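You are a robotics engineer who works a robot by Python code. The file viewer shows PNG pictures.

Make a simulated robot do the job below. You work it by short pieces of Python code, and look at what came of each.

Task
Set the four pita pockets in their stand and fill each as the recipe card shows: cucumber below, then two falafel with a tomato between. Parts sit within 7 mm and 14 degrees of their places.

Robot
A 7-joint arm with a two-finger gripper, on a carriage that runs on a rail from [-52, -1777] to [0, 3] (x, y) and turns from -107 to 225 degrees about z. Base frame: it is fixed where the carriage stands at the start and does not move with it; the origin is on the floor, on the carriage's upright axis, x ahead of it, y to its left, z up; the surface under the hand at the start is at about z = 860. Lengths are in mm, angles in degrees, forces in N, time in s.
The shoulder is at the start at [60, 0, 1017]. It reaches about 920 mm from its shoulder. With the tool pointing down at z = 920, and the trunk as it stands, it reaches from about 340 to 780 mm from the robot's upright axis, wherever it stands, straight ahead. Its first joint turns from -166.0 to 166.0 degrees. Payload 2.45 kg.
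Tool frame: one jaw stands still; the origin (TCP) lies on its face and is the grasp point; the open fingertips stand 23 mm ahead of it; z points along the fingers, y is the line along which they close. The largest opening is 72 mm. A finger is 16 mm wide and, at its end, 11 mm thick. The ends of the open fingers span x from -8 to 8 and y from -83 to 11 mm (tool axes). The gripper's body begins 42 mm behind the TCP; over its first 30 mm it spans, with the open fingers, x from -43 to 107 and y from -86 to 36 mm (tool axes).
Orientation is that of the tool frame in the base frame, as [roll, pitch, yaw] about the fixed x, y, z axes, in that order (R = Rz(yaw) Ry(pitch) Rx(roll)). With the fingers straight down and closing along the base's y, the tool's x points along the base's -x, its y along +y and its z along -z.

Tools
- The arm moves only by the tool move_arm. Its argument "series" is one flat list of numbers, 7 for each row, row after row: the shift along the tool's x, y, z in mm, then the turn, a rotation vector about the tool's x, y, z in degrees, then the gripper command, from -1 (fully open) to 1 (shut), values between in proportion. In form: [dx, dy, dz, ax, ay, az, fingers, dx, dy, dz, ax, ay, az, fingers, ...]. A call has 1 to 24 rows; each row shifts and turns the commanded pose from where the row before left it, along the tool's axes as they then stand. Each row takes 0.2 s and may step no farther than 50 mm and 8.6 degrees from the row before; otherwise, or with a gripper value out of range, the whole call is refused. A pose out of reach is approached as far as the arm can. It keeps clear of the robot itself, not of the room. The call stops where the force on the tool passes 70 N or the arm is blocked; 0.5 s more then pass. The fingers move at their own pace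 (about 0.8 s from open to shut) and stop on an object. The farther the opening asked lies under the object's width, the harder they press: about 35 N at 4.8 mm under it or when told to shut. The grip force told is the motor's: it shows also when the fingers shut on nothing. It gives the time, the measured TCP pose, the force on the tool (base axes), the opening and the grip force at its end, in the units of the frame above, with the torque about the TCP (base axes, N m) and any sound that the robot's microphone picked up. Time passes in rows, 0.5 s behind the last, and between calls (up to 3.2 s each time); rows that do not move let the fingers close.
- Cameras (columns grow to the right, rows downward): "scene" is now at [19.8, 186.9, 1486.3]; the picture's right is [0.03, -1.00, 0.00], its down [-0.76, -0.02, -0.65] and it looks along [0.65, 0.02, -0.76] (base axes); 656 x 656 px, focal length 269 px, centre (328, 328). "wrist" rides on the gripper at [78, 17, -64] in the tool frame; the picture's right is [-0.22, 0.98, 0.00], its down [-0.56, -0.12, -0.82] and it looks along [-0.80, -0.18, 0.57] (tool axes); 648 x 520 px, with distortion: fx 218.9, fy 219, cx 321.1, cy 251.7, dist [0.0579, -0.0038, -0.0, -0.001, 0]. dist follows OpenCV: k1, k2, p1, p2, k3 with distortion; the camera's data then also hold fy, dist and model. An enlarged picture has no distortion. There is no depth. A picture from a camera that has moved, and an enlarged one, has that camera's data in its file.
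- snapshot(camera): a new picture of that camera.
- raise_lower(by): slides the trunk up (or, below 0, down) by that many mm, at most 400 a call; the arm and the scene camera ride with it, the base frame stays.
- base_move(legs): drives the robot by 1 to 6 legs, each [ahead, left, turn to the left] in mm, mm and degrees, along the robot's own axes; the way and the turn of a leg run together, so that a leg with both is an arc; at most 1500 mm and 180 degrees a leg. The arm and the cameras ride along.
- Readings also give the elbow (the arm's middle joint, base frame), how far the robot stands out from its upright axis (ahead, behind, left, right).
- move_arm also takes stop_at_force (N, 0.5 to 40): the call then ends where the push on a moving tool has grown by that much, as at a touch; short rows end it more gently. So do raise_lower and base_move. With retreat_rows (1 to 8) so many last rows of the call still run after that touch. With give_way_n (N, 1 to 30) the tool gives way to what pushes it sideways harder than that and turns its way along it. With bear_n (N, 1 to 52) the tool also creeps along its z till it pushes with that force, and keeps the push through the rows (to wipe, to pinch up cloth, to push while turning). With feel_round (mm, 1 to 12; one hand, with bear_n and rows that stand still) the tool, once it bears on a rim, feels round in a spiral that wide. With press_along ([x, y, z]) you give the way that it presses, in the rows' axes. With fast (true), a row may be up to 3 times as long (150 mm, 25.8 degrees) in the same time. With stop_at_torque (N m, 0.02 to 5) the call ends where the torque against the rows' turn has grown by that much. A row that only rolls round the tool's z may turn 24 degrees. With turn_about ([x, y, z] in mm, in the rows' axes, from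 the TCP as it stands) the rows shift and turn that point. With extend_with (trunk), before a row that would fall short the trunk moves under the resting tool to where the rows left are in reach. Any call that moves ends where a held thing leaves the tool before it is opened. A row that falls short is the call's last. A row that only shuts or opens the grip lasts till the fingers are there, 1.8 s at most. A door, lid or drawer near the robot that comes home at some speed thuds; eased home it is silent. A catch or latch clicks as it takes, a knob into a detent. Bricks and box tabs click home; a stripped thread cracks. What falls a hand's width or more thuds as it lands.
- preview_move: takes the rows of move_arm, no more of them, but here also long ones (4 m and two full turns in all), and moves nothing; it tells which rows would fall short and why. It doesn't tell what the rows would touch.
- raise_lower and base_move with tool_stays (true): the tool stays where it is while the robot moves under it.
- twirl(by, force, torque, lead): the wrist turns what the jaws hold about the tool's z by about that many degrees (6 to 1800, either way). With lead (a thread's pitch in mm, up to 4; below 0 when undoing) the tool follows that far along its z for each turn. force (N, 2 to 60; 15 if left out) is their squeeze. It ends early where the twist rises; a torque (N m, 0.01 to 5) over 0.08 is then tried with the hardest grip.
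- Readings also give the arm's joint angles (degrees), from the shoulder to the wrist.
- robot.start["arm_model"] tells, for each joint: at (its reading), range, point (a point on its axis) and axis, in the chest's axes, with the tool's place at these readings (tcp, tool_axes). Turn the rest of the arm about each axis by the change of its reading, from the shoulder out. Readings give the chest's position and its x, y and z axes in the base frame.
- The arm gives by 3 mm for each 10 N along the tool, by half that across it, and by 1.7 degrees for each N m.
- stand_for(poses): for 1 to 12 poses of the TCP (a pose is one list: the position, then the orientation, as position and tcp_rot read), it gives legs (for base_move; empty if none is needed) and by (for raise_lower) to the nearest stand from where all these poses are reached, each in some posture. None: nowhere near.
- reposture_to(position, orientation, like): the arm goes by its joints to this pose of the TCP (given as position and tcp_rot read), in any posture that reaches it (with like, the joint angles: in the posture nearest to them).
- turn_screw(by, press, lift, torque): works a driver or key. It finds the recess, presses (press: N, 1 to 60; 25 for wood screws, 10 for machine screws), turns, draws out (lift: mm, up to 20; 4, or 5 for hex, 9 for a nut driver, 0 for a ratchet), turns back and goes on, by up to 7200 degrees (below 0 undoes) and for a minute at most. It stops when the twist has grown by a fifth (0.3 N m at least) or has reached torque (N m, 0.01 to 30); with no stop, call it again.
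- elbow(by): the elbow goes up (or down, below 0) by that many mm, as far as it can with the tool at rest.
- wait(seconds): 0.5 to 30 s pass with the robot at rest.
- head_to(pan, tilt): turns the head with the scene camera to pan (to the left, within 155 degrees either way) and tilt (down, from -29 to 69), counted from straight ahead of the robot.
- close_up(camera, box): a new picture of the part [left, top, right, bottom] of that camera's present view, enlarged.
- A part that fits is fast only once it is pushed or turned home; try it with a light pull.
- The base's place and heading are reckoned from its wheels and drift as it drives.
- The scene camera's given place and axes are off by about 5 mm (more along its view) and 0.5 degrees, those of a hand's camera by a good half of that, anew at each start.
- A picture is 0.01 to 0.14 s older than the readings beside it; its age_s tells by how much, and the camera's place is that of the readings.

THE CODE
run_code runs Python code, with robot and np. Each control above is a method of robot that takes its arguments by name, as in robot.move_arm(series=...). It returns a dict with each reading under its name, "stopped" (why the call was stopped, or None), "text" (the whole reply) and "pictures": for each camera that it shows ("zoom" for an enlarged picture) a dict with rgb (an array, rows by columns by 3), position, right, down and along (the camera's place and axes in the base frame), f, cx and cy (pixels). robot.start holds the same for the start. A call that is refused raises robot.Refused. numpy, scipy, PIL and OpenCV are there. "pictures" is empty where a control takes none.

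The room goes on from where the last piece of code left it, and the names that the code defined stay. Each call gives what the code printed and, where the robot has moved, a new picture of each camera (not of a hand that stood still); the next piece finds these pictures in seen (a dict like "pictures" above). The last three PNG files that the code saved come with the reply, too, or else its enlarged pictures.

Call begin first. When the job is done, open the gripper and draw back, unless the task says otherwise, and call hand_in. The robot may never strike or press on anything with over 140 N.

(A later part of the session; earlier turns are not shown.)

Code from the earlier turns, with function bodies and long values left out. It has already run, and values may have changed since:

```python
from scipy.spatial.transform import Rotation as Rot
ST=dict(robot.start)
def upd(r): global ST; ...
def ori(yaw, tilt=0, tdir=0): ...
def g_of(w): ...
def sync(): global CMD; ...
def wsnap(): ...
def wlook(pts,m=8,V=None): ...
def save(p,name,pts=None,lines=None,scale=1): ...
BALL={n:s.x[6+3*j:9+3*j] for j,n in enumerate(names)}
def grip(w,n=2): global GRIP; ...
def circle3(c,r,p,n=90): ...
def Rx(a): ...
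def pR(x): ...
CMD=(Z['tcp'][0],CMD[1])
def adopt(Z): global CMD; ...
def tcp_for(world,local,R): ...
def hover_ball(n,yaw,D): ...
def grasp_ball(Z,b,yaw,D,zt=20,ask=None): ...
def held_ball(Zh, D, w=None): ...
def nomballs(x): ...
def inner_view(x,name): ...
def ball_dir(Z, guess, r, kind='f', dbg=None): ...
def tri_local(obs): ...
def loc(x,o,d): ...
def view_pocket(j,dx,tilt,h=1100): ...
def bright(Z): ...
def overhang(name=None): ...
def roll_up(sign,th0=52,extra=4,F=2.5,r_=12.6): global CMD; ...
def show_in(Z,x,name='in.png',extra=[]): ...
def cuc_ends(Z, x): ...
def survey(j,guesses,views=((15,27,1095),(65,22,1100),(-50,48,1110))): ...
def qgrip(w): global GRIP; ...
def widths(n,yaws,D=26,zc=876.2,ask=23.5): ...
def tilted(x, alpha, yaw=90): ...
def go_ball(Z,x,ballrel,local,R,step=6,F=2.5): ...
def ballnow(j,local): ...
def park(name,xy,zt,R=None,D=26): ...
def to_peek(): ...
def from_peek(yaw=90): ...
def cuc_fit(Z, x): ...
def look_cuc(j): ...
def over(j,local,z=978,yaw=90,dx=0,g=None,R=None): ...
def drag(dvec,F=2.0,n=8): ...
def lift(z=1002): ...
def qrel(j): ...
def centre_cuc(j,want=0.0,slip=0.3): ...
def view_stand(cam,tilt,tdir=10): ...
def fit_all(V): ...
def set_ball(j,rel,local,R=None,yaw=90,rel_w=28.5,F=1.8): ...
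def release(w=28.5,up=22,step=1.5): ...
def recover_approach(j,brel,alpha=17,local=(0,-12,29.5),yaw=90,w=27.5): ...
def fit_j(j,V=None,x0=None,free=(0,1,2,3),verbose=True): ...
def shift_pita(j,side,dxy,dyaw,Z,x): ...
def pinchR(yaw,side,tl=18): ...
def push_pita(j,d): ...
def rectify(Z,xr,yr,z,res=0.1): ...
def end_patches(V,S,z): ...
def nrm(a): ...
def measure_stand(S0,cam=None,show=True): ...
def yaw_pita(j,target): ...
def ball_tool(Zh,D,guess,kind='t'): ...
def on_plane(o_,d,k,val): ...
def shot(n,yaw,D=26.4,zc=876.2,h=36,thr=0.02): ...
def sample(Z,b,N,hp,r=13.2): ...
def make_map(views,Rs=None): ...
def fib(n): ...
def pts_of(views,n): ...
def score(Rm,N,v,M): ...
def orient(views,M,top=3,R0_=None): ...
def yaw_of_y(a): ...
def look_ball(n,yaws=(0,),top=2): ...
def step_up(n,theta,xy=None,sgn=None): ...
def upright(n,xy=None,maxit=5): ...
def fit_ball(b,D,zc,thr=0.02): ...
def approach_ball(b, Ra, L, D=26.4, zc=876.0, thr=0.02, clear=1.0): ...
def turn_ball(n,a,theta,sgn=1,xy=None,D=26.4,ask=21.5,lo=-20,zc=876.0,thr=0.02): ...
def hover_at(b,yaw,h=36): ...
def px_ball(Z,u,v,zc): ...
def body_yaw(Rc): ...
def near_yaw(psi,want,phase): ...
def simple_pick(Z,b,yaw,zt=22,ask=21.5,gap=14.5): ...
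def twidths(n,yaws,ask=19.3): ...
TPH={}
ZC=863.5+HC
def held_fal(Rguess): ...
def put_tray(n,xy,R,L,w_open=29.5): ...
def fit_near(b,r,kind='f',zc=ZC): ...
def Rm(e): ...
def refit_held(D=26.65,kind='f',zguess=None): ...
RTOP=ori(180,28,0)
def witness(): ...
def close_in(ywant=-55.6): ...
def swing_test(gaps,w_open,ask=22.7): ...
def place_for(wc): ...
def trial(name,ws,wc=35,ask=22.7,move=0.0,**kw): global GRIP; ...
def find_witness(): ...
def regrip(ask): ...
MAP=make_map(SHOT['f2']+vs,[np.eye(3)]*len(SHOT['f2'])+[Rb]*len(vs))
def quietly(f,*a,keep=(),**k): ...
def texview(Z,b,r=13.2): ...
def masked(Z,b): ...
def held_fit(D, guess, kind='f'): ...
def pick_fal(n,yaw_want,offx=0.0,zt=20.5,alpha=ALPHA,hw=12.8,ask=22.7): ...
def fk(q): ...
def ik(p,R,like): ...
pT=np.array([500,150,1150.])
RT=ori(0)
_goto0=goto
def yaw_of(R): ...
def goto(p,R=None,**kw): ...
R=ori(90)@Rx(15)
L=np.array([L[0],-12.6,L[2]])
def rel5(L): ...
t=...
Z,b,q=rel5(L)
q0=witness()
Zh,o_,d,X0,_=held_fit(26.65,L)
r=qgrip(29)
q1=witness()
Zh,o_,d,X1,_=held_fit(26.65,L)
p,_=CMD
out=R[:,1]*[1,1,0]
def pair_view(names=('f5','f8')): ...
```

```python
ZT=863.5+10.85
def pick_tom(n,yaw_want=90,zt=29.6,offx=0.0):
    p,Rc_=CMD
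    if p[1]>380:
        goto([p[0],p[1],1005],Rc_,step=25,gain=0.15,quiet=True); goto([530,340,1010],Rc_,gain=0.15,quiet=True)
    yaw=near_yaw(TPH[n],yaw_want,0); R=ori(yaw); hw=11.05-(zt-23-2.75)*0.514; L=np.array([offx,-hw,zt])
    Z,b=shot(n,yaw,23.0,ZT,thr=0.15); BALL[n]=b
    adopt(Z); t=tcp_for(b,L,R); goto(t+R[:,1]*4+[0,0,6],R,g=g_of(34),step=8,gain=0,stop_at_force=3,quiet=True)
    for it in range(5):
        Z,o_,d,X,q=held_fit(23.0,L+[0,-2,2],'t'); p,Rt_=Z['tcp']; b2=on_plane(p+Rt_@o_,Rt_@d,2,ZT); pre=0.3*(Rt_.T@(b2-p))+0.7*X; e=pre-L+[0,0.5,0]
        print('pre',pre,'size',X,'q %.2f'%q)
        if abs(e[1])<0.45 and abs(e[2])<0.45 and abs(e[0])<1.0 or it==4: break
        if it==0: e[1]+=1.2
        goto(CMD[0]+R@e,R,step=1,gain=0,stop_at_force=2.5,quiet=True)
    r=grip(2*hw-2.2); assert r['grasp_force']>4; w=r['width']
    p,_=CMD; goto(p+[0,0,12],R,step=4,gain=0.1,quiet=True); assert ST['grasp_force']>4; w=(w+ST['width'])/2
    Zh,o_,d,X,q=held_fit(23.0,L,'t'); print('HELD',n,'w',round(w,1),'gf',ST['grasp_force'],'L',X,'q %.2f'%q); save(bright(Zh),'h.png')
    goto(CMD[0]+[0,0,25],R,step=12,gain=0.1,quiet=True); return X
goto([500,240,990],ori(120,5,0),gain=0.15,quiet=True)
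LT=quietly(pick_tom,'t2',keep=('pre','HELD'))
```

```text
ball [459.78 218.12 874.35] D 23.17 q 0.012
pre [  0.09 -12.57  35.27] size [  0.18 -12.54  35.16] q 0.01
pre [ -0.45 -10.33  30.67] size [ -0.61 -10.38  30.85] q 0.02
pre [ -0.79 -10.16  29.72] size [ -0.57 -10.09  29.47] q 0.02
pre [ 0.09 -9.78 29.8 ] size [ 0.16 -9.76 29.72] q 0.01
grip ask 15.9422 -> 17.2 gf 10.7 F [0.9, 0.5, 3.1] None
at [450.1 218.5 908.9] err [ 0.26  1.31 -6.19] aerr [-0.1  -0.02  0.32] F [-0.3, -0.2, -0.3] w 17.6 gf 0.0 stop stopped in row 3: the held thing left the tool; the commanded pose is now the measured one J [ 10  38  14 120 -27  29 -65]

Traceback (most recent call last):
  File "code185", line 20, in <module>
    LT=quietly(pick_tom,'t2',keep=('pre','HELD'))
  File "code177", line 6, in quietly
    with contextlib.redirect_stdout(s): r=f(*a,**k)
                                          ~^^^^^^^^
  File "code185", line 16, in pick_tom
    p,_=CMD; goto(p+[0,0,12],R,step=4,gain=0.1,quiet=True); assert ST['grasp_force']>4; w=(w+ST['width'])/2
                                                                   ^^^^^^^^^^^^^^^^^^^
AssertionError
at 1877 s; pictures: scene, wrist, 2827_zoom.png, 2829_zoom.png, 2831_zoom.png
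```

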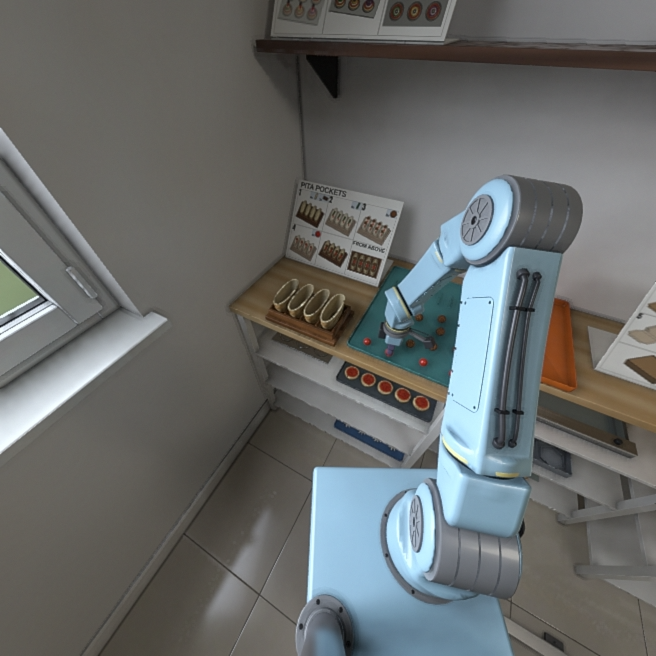

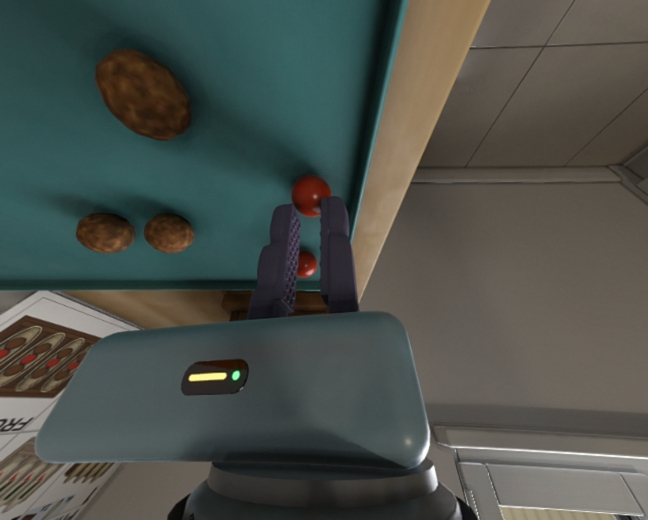

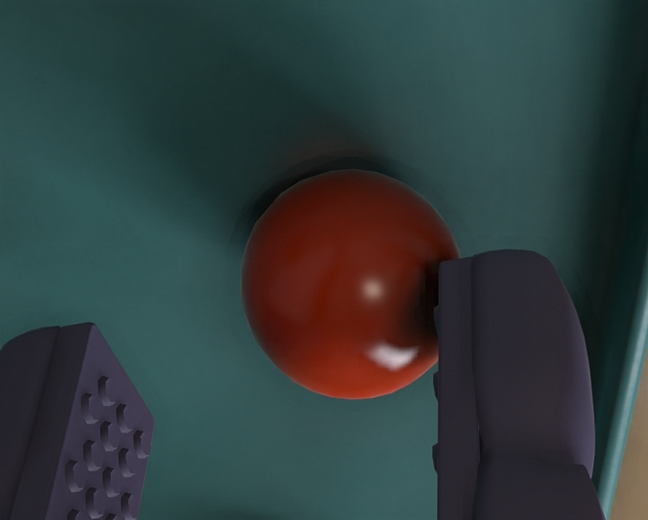

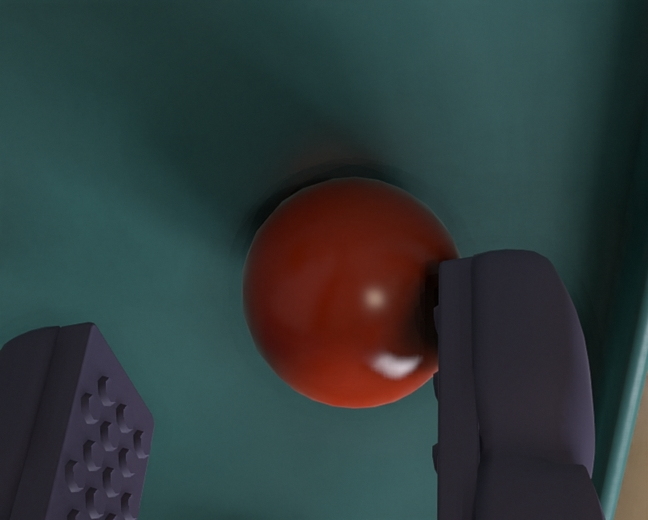

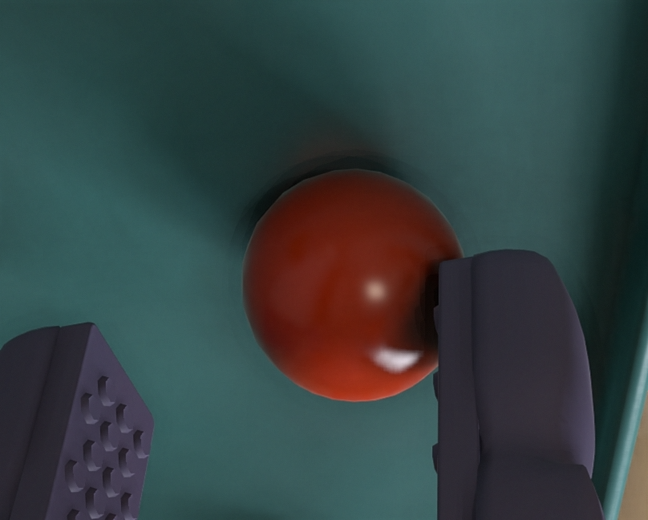

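```python
LT=quietly(pick_tom,'t2',zt=28.4,keep=('pre','HELD','grip'))
r=upd(robot.wait(seconds=5)); print(r['width'],r['grasp_force'])
```

```text
ball [457.69 218.17 874.35] D 23.1 q 0.012
pre [ -0.35 -13.88  34.14] size [ -0.25 -13.84  34.02] q 0.01
pre [  1.42 -10.71  28.29] size [  1.45 -10.7   28.26] q 0.04
pre [  0.31 -10.59  27.85] size [  0.25 -10.61  27.91] q 0.03
pre [ -0.48 -10.37  28.83] size [ -0.33 -10.32  28.66] q 0.02
grip ask 17.175800000000002 -> 18.1 gf 13.4 F [-0.4, 0.4, 1.6] None
at [448.  215.7 908.5] err [ 0.08  1.01 -7.17] aerr [-0.02  0.1  -0.28] F [-0.4, -0.6, 0.9] w 16.8 gf 0.0 stop stopped in row 3: the held thing left the tool; the commanded pose is now the measured one J [ 10  38  14 120 -27  28 -64]

Traceback (most recent call last):
  File "code186", line 1, in <module>
    LT=quietly(pick_tom,'t2',zt=28.4,keep=('pre','HELD','grip'))
  File "code177", line 6, in quietly
    with contextlib.redirect_stdout(s): r=f(*a,**k)
                                          ~^^^^^^^^
  File "code185", line 16, in pick_tom
    p,_=CMD; goto(p+[0,0,12],R,step=4,gain=0.1,quiet=True); assert ST['grasp_force']>4; w=(w+ST['width'])/2
                                                                   ^^^^^^^^^^^^^^^^^^^
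AssertionError
at 1885 s; pictures: scene, wrist, 2842_zoom.png, 2844_zoom.png, 2846_zoom.png
```

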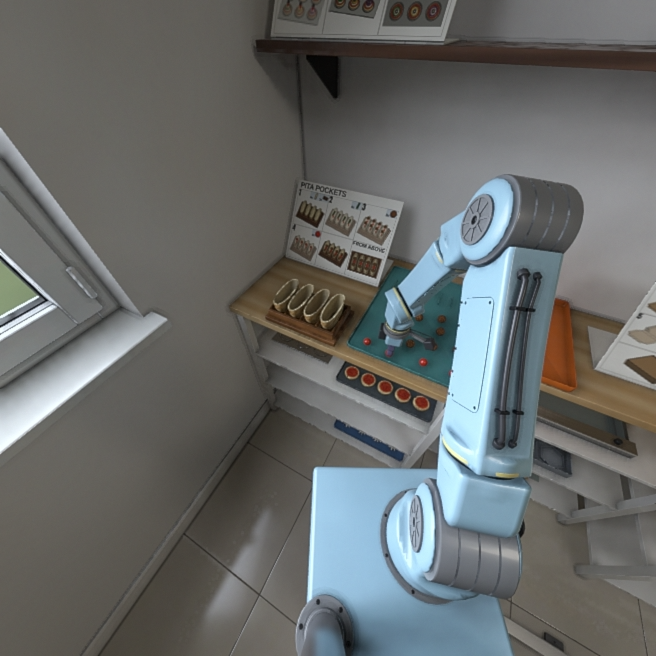

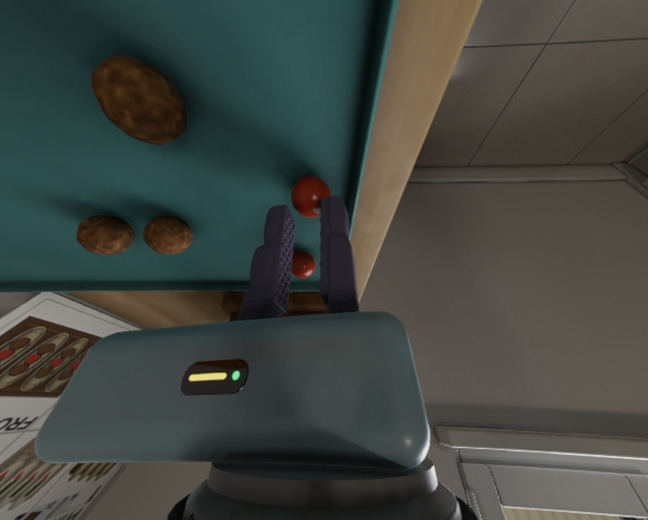

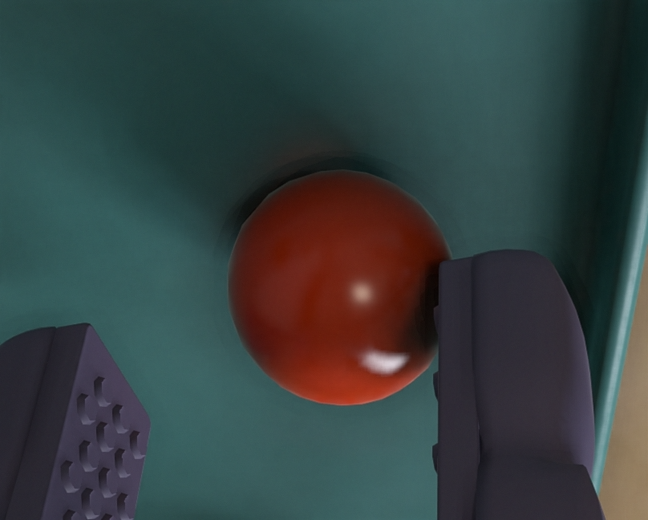

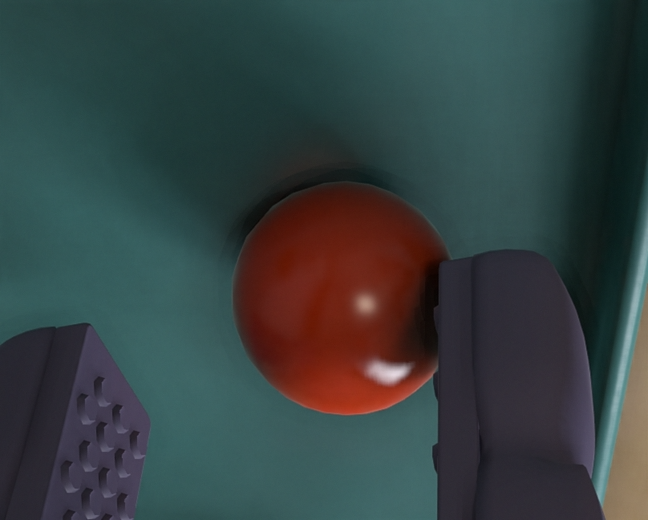

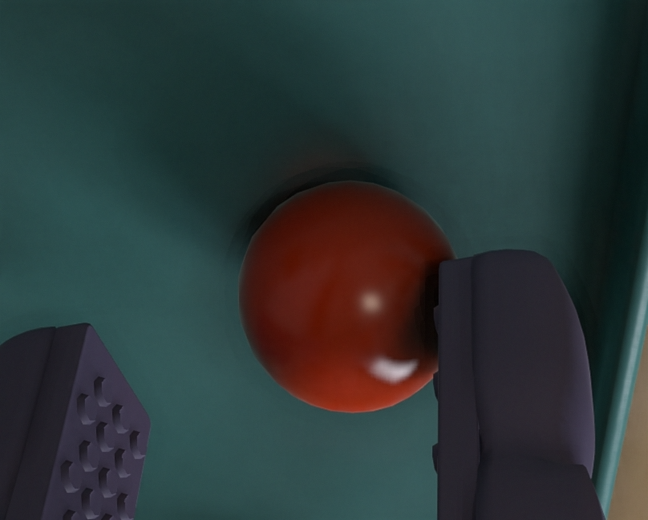

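```python
quietly(twidths,'t2',[57,68,79,90,102,113],keep=('corner',))
LT=quietly(pick_tom,'t2',zt=26.6,keep=('pre','HELD','grip'))
r=upd(robot.wait(seconds=5)); print(r['width'],r['grasp_force'])
```

```text
ball [453.96 216.83 874.8 ] D 22.93 q 0.013
ball [453.39 216.09 874.8 ] D 22.89 q 0.015
ball [455.08 216.57 874.8 ] D 22.66 q 0.042
at [439.7 227.2 897.6] err [-3.89  3.17  4.8 ] aerr [ 0.22 -0.03 -0.1 ] F [-0.4, 0.1, 1.3] w 40.3 gf 0.1 stop stopped in row 2: the force on the tool changed by as much as was asked; the commanded pose now lies on the row's line, as far along as the tool got J [  0  38   4 120 -12  24 -30]

Traceback (most recent call last):
  File "code187", line 1, in <module>
    quietly(twidths,'t2',[57,68,79,90,102,113],keep=('corner',))
    ~~~~~~~^^^^^^^^^^^^^^^^^^^^^^^^^^^^^^^^^^^^^^^^^^^^^^^^^^^^^
  File "code177", line 6, in quietly
    with contextlib.redirect_stdout(s): r=f(*a,**k)
                                          ~^^^^^^^^
  File "code159", line 8, in twidths
    b,t=approach_ball(b,ori(yaws[0]),np.array([0,-11.2,18]),23.0,874.8,0.15,clear=2.5)
        ~~~~~~~~~~~~~^^^^^^^^^^^^^^^^^^^^^^^^^^^^^^^^^^^^^^^^^^^^^^^^^^^^^^^^^^^^^^^^^
  File "code153", line 11, in approach_ball
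    r=goto(t+side*clear,Ra,step=2,gain=0,stop_at_force=3,quiet=True); assert not r['stopped']
                                                                             ^^^^^^^^^^^^^^^^
AssertionError
at 1892 s; pictures: scene, wrist, 2853_zoom.png, 2857_zoom.png, 2860_zoom.png
```

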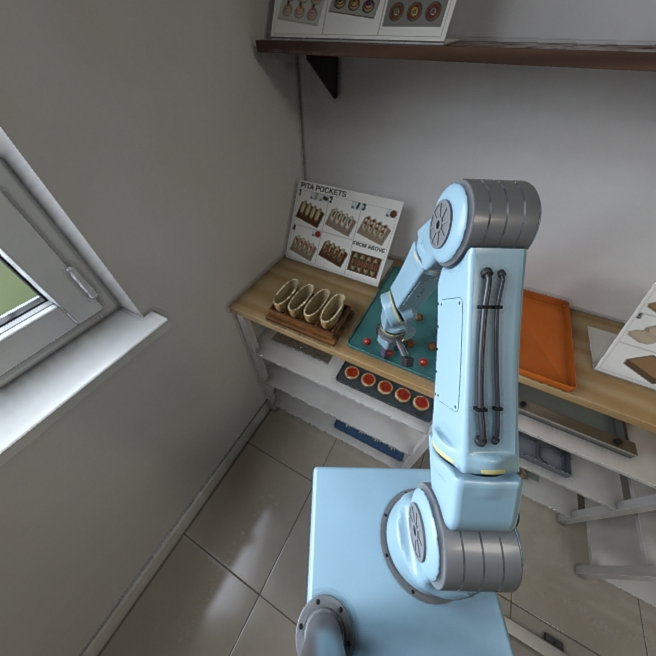

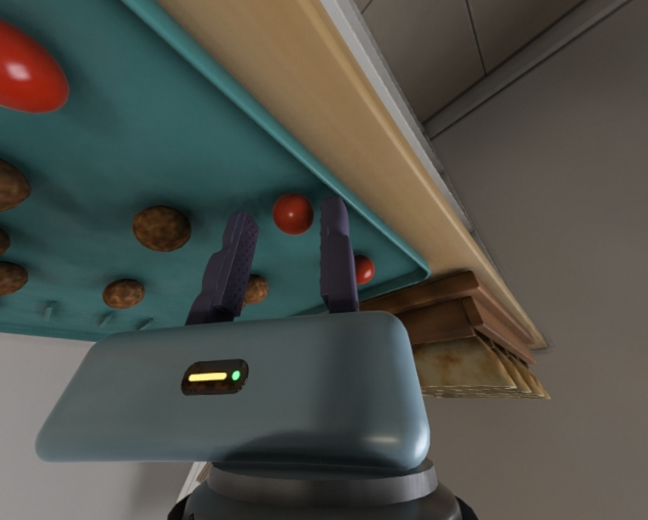

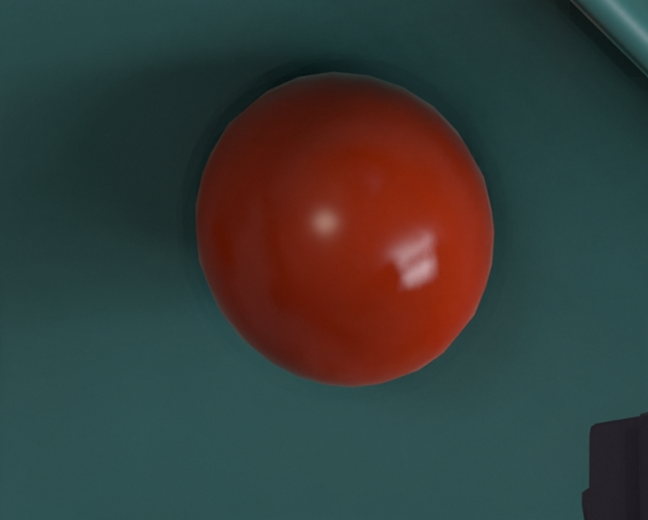

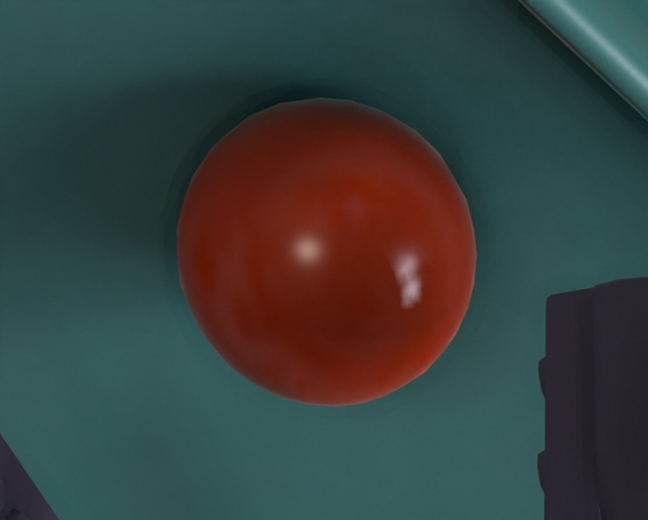

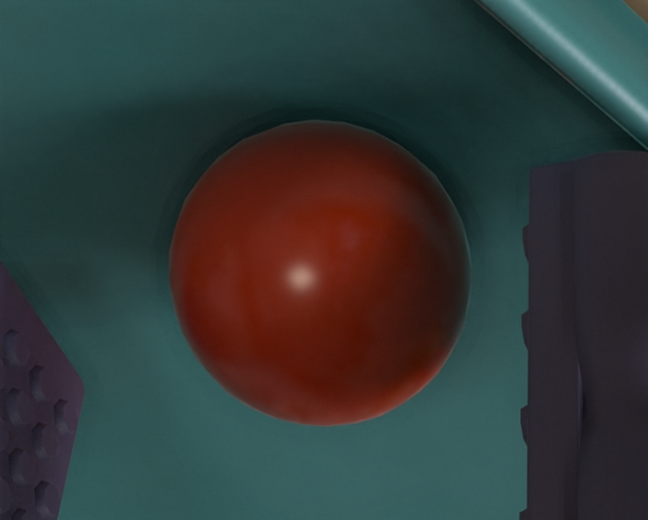

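```python
p,R=CMD; goto(p+[0,0,30],R,step=8,gain=0.1,quiet=True)
def move_tom(n,xy,yaw):
    Z,b=shot(n,yaw,23.0,ZT,thr=0.15); R=ori(yaw); L=np.array([0,-11.,21])
    b,t=approach_ball(b,R,L,23.0,ZT,0.15,clear=1.2); r=grip(19.3); assert r['grasp_force']>4
    p,_=CMD; goto(p+[0,0,35],R,step=8,gain=0.1,quiet=True)
    quietly(put_tray,n,xy,R,np.array([0,-r['width']/2,21+ZC-ZT]),w_open=30); BALL[n][2]=ZT
BALL['t2']=np.array([454.5,216.5,ZT]); quietly(move_tom,'t2',[505,232],12)
quietly(twidths,'t2',[12,23,34,45,57,68,79,90,102,113],keep=('corner',));
```

```text
t2 [(12, 22.0, 15.4), (23, 21.4, 18.3), (34, 20.7, 9.6), (45, 21.5, 15.1), (57, 21.6, 18.4), (68, 21.5, 14.0), (79, 20.3, 10.6), (90, 21.3, 16.5), (102, 21.7, 19.5), (113, 21.3, 15.2)] corner yaw 11.8 amp 0.6 res 0.38
at 1956 s; pictures: scene, wrist, 2886_zoom.png, 2890_zoom.png, 2893_zoom.png
```

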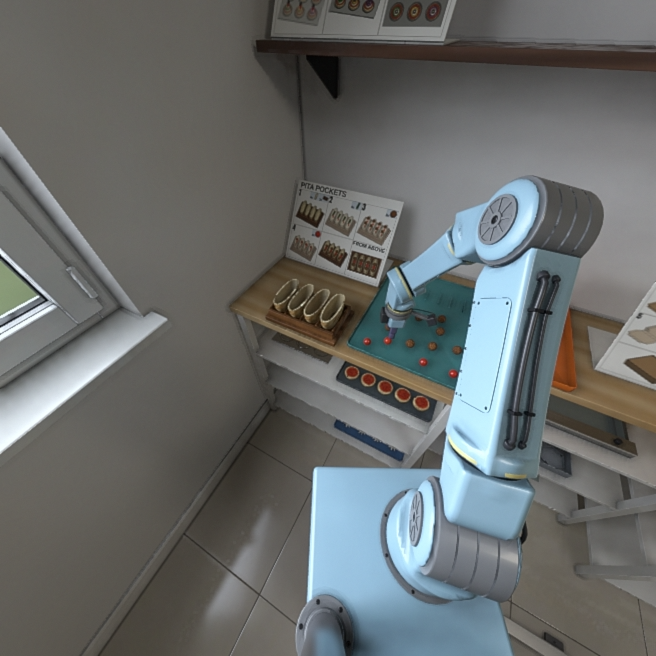

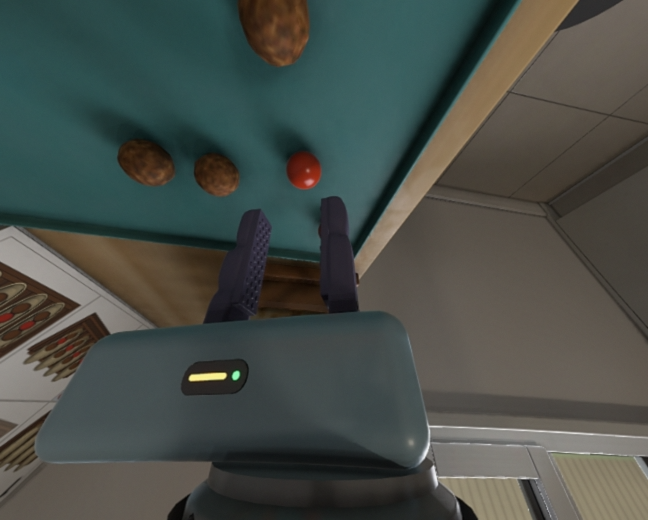

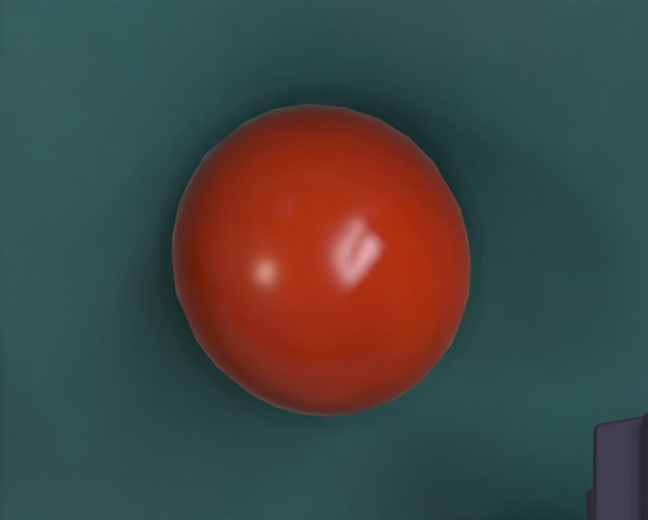

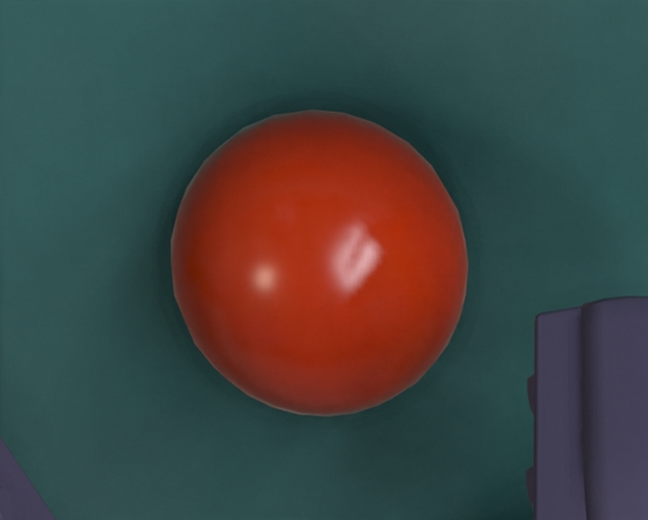

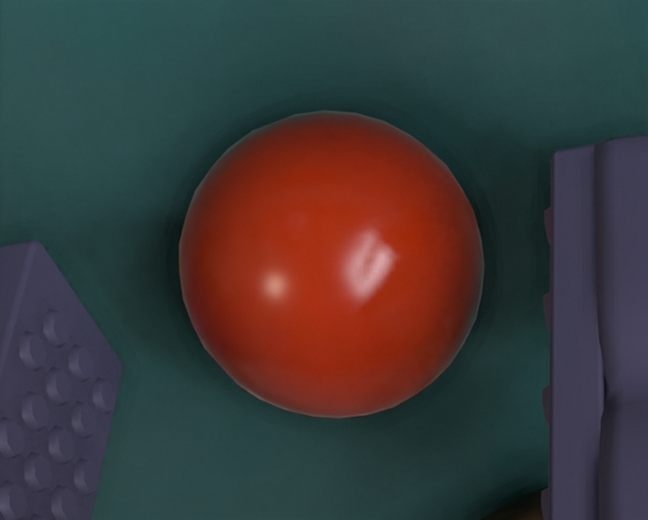

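```python
import inspect
print(BALL['f5'],BALL['f8'],BALL['t2'],TPH)
LT=pick_tom('t2',zt=26.6)
print(LT,ST['width'],ST['grasp_force'],CMD[0],yaw_of(CMD[1]))
```

```text
[596.32 247.38 875.9 ] [555.93 247.25 875.9 ] [497.86 234.45 874.8 ] {'t2': np.float64(11.785718265299577), 't3': np.float64(-1.4498680341871681), 't4': np.float64(0.06588760360245006), 't1': np.float64(11.39728971202579)}
ball [497.47 235.36 874.35] D 23.12 q 0.01
pre [  1.37 -13.06  31.44] size [  1.05 -13.18  31.82] q 0.01
pre [ -0.05 -13.19  27.62] size [ -0.13 -13.22  27.71] q 0.04
pre [ -1.   -12.38  27.17] size [ -0.54 -12.21  26.66] q 0.06
pre [  0.24 -11.43  25.88] size [  0.39 -11.38  25.72] q 0.06
pre [  0.16 -11.27  26.38] size [  0.55 -11.14  25.96] q 0.06
grip ask 19.0262 -> 21.1 gf 15.4 F [0.4, 0.6, 0.3] None
HELD t2 w 21.1 gf 15.9 L [  0.04 -10.59  26.7 ] q 0.06
[  0.04 -10.59  26.7 ] 21.1 16.2 [487.36 232.75 938.15] 101.8071464333845
at 1965 s; pictures: scene, wrist, h.png
```

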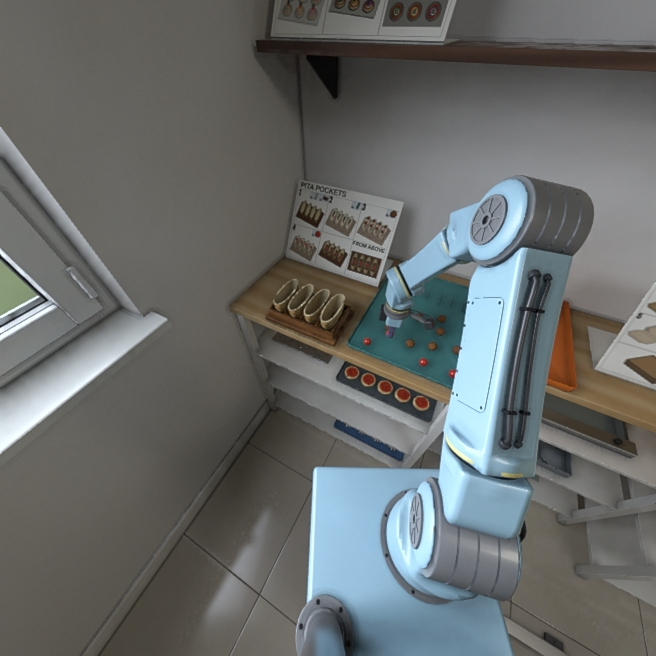

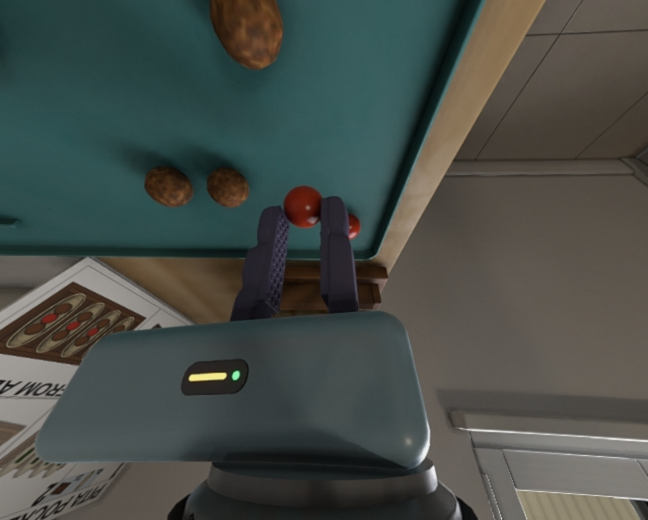

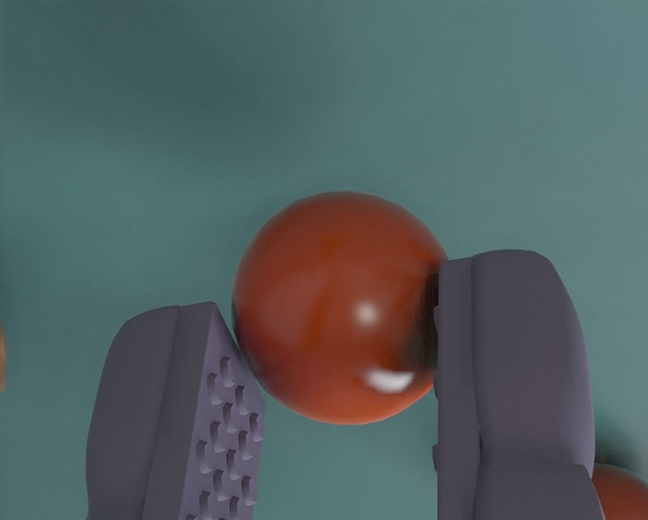

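```python
LT=np.array([0,-10.6,26.6]); Rv=ori(90)
c=(BALL['f5']+BALL['f8'])/2
t=tcp_for([c[0],c[1]+5.6,ZC+22],LT,Rv)
goto(t+[0,0,25],Rv,gain=0.15,quiet=True); goto(t,Rv,step=8,gain=0.1,stop_at_force=2.5,quiet=True)
def pair_rel():
    V=wsnap(); Z=wlook(np.concatenate([circle3(BALL[n],18,V) for n in ('f5','f8')]),2,V); Ls=[];G=[]
    for n in ('f5','f8'):
        g=BALL[n]
        for it in range(2): o_,d,g3,info=ball_dir(Z,g,13.3,'f'); g=on_plane(o_,d,2,ZC)
        G.append(g); Ls.append(circle3(g,13.3,Z)); print(n,g,info)
    save(bright(Z),'pair.png',lines=Ls); p,R=Z['tcp']; m=(G[0]+G[1])/2
    print('sep',G[0]-G[1],'tomato rel mid',p+R@LT-m); return Z,G,m
Z,G,m=pair_rel(); print(ST['width'],ST['grasp_force'])
```

```text
f5 [594.49 249.26 875.9 ] (73, np.float64(13.4), 0.11)
f8 [554.31 249.27 875.9 ] (90, np.float64(13.4), 0.13)
sep [40.17 -0.01  0.  ] tomato rel mid [ 3.27  3.94 22.08]
21.1 15.6
at 1967 s; pictures: scene, wrist, pair.png
```

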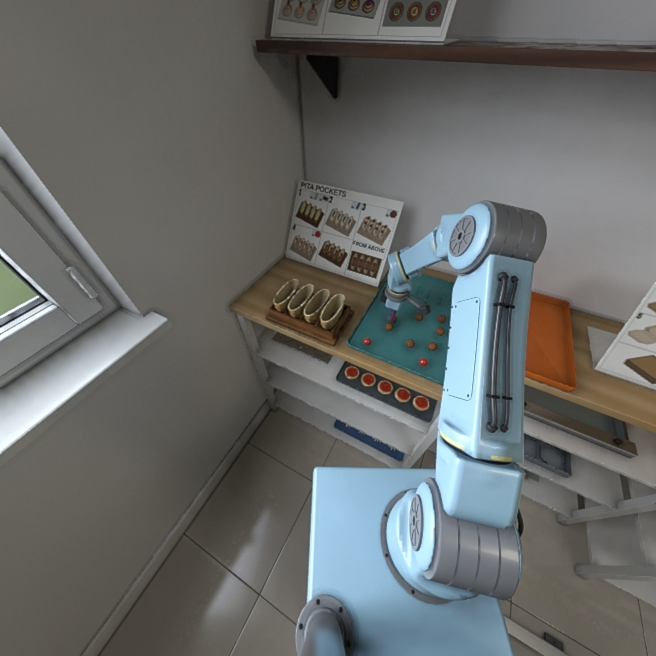

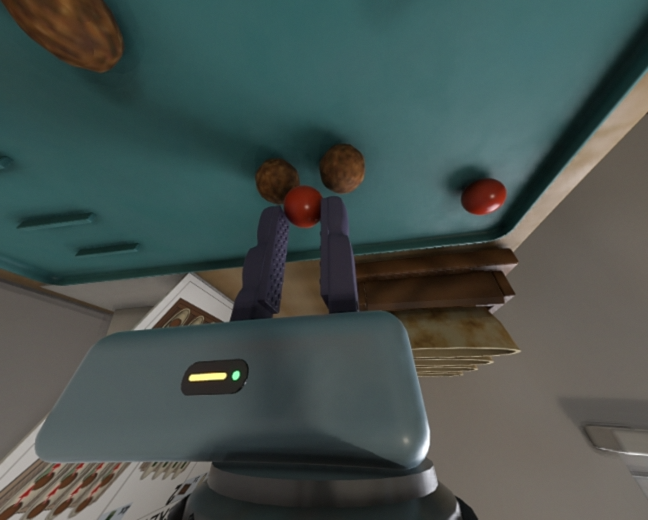

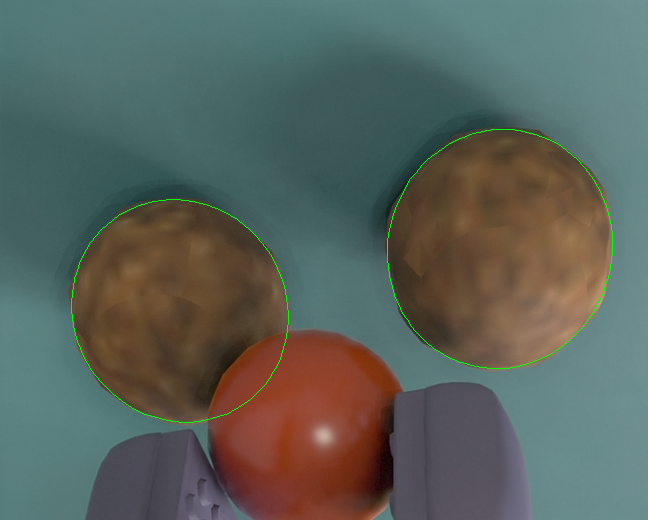

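```python
BALL['f5'],BALL['f8']=G
adopt(Z); t=tcp_for(m+[0,5.6,13.5],LT,Rv); r=goto(t,Rv,step=3,gain=0,stop_at_force=2,quiet=True); print(r['stopped'])
Z,G,m=pair_rel(); print(ST['width'],ST['grasp_force'],ST['wrist_force'])
```

```text
None
f5 [593.7  249.12 875.9 ] (64, np.float64(13.3), 0.11)
f8 [553.43 249.24 875.9 ] (72, np.float64(13.4), 0.19)
sep [40.27 -0.12  0.  ] tomato rel mid [ 0.24  5.64 13.55]
21.1 15.8 [0.0, -0.2, -0.6]
at 1968 s; pictures: scene, wrist, pair.png
```

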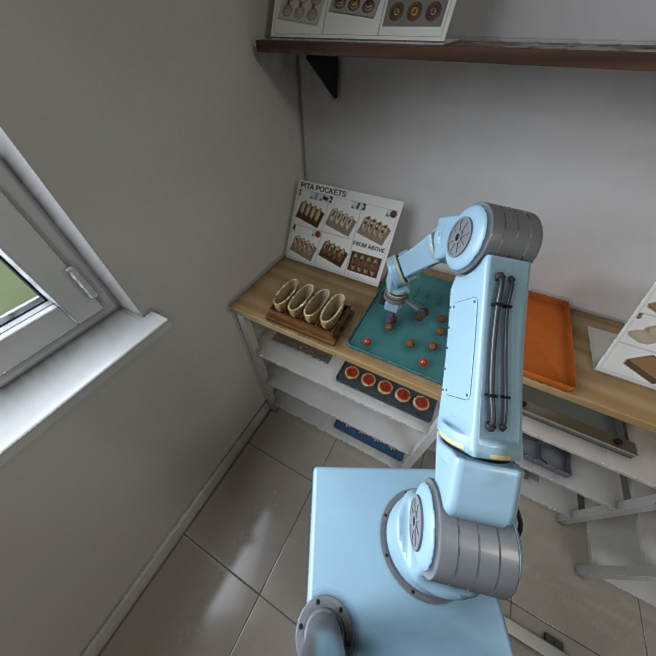

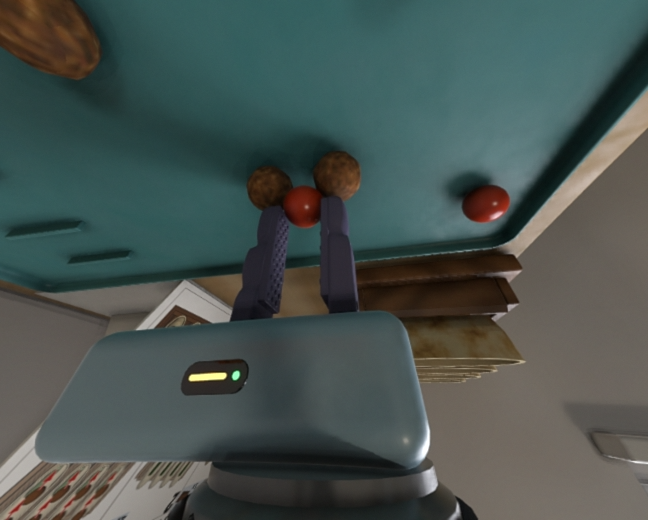

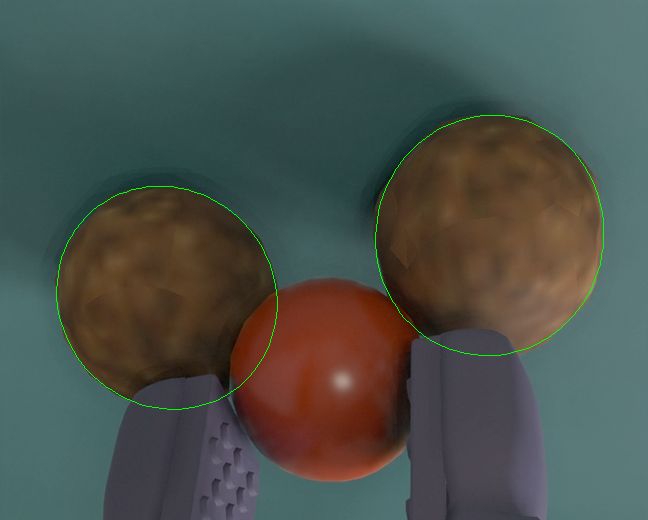

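```python
BALL['f5'],BALL['f8']=G
p0=CMD[0].copy()
r=goto(p0+[-0.2,0,-7],Rv,step=0.6,gain=0,stop_at_force=1.2,quiet=True); print(r['stopped'],r['wrist_force'],CMD[0]-p0)
Z,G,m=pair_rel(); print(ST['width'],ST['grasp_force'],ST['wrist_force'])
```

```text
at [561.9 255.8 913.6] err [-1.7   0.93  4.6 ] aerr [ 0.2 -0.  -0.3] F [-1.0, -0.5, -0.5] w 21.1 gf 15.9 stop stopped in row 7: the force on the tool changed by as much as was asked; the commanded pose now lies on the row's line, as far along as the tool got J [ 10  48  15  94 -29  47 -64]
stopped in row 7: the force on the tool changed by as much as was asked; the commanded pose now lies on the row's line, as far along as the tool got [-1.0, -0.5, -0.5] [-1.9   0.93 -2.4 ]
f5 [594.42 249.4  875.9 ] (61, np.float64(13.4), 0.09)
f8 [553.94 249.56 875.9 ] (70, np.float64(13.5), 0.19)
sep [40.48 -0.16  0.  ] tomato rel mid [ 0.14  5.99 10.7 ]
21.1 15.9 [-1.0, -0.5, -0.5]
at 1970 s; pictures: scene, wrist, pair.png
```

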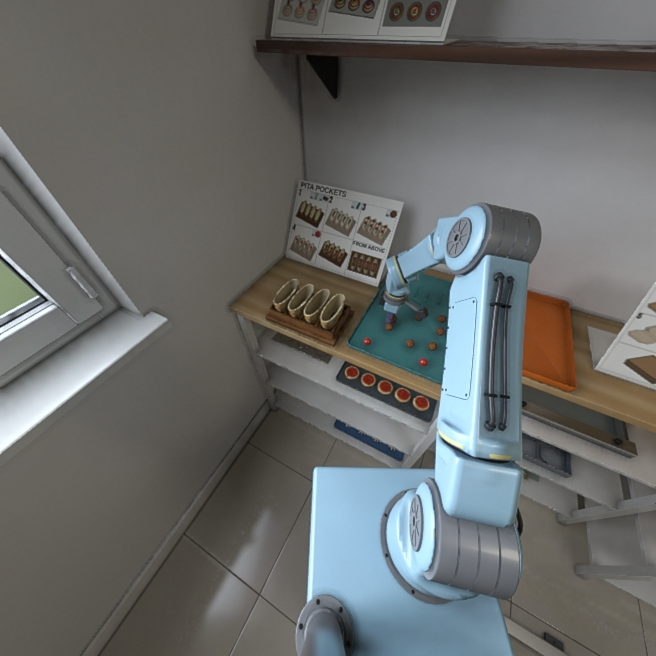

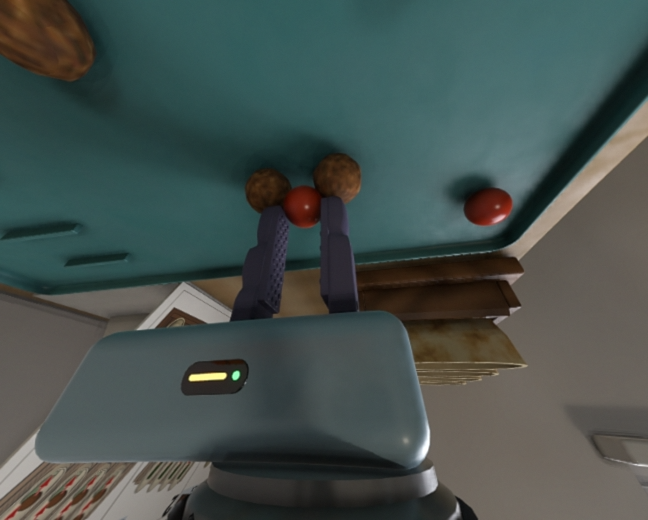

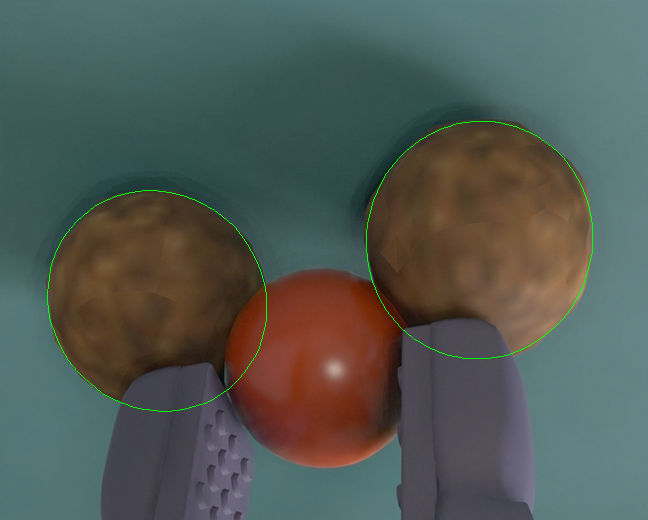

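```python
BALL['f5'],BALL['f8']=G
r=goto(CMD[0]+[0,0,-1.0],Rv,step=0.5,gain=0,quiet=True)
Z,G,m=pair_rel(); print(ST['wrist_force']); save(bright(Z),'a.png')
grip(26,n=2)
Z,G,m=pair_rel()
o_,d,g3,info=ball_dir(Z,m+[0,5.6,8],11.5,'t'); print(info,g3-m, on_plane(o_,d,1,m[1]+5.6)-m)
```

```text
f5 [595.74 249.14 875.9 ] (61, np.float64(13.4), 0.09)
f8 [554.86 248.8  875.9 ] (71, np.float64(13.4), 0.18)
sep [40.88  0.34  0.  ] tomato rel mid [ 0.05  6.   10.56]
[-0.1, 0.1, 1.8]
grip ask 26 -> 26.0 gf 0.0 F [-0.2, 0.2, 3.6] None
f5 [595.01 248.92 875.9 ] (69, np.float64(13.4), 0.11)
f8 [552.42 248.63 875.9 ] (67, np.float64(13.5), 0.16)
sep [42.59  0.29  0.  ] tomato rel mid [-0.29  5.83 11.14]
(62, np.float64(10.8), 0.16) [-2.47  3.43  5.35] [-1.76  5.6   2.74]
at 1972 s; pictures: scene, wrist, a.png, pair.png
```

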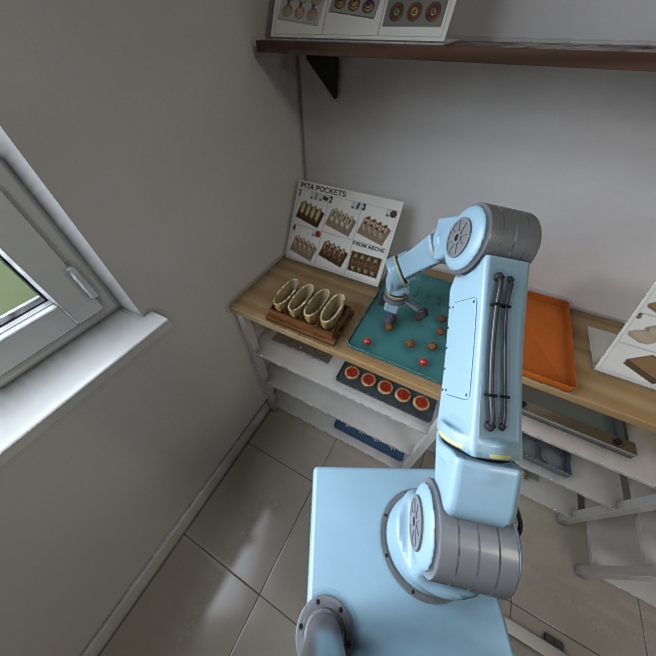

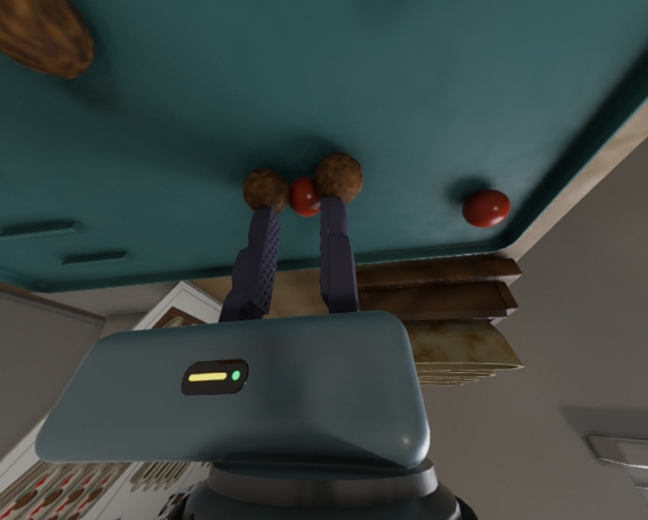

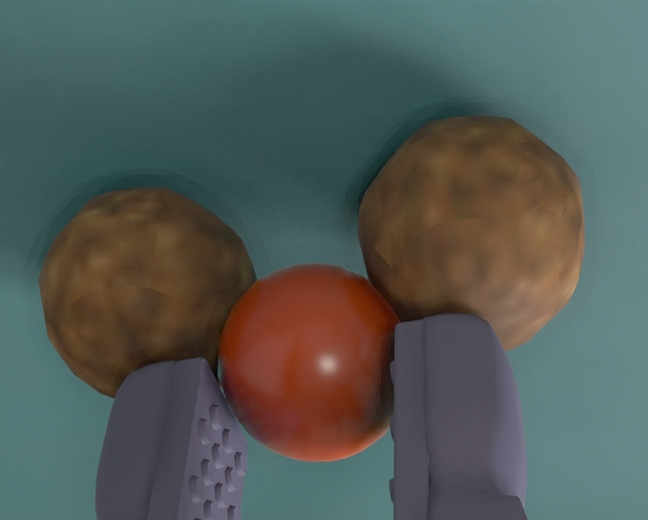

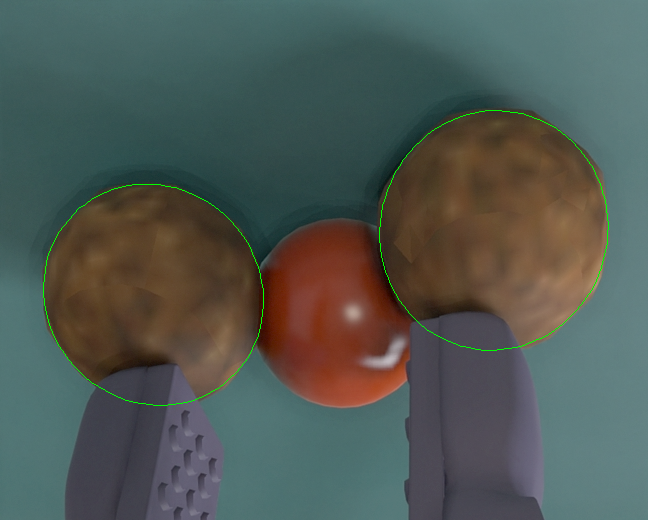

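```python
BALL['f5'],BALL['f8']=G
r=goto(CMD[0]+[0,0,4],Rv,step=1,gain=0,quiet=True)
Z,G,m=pair_rel(); save(bright(Z),'a.png')
r=goto(CMD[0]+[0,0,50],Rv,step=10,gain=0.1,quiet=True)
BALL['t2']=np.r_[m[:2]+[-1,7],ZT]
goto([530,265,1000],ori(130,15,0),gain=0.15,quiet=True)
out=pair_view(('f5','f8','t2'))
```

```text
f5 [596.3 249.7 875.9] (71, np.float64(13.6), 0.11)
f8 [553.45 249.53 875.9 ] (72, np.float64(13.6), 0.2)
sep [42.86  0.17  0.  ] tomato rel mid [-0.67  5.05 14.7 ]
f5 (79, np.float64(13.6), 0.15)
   corr 0.72 overlap 1.00 pole [ 0.06 -0.02  1.  ] tilt 4 yaw 102
f8 (80, np.float64(13.6), 0.16)
   corr 0.71 overlap 1.00 pole [-0.    0.01  1.  ] tilt 1 yaw -82
t2 (90, np.float64(11.6), 0.17)
{'f5': array([0., 0., 0.]), 'f8': array([-42.26,  -0.25,   0.  ]), 't2': array([-21.25,   9.09,  -1.5 ])}
at 1978 s; pictures: scene, wrist, a.png, pair.png
```

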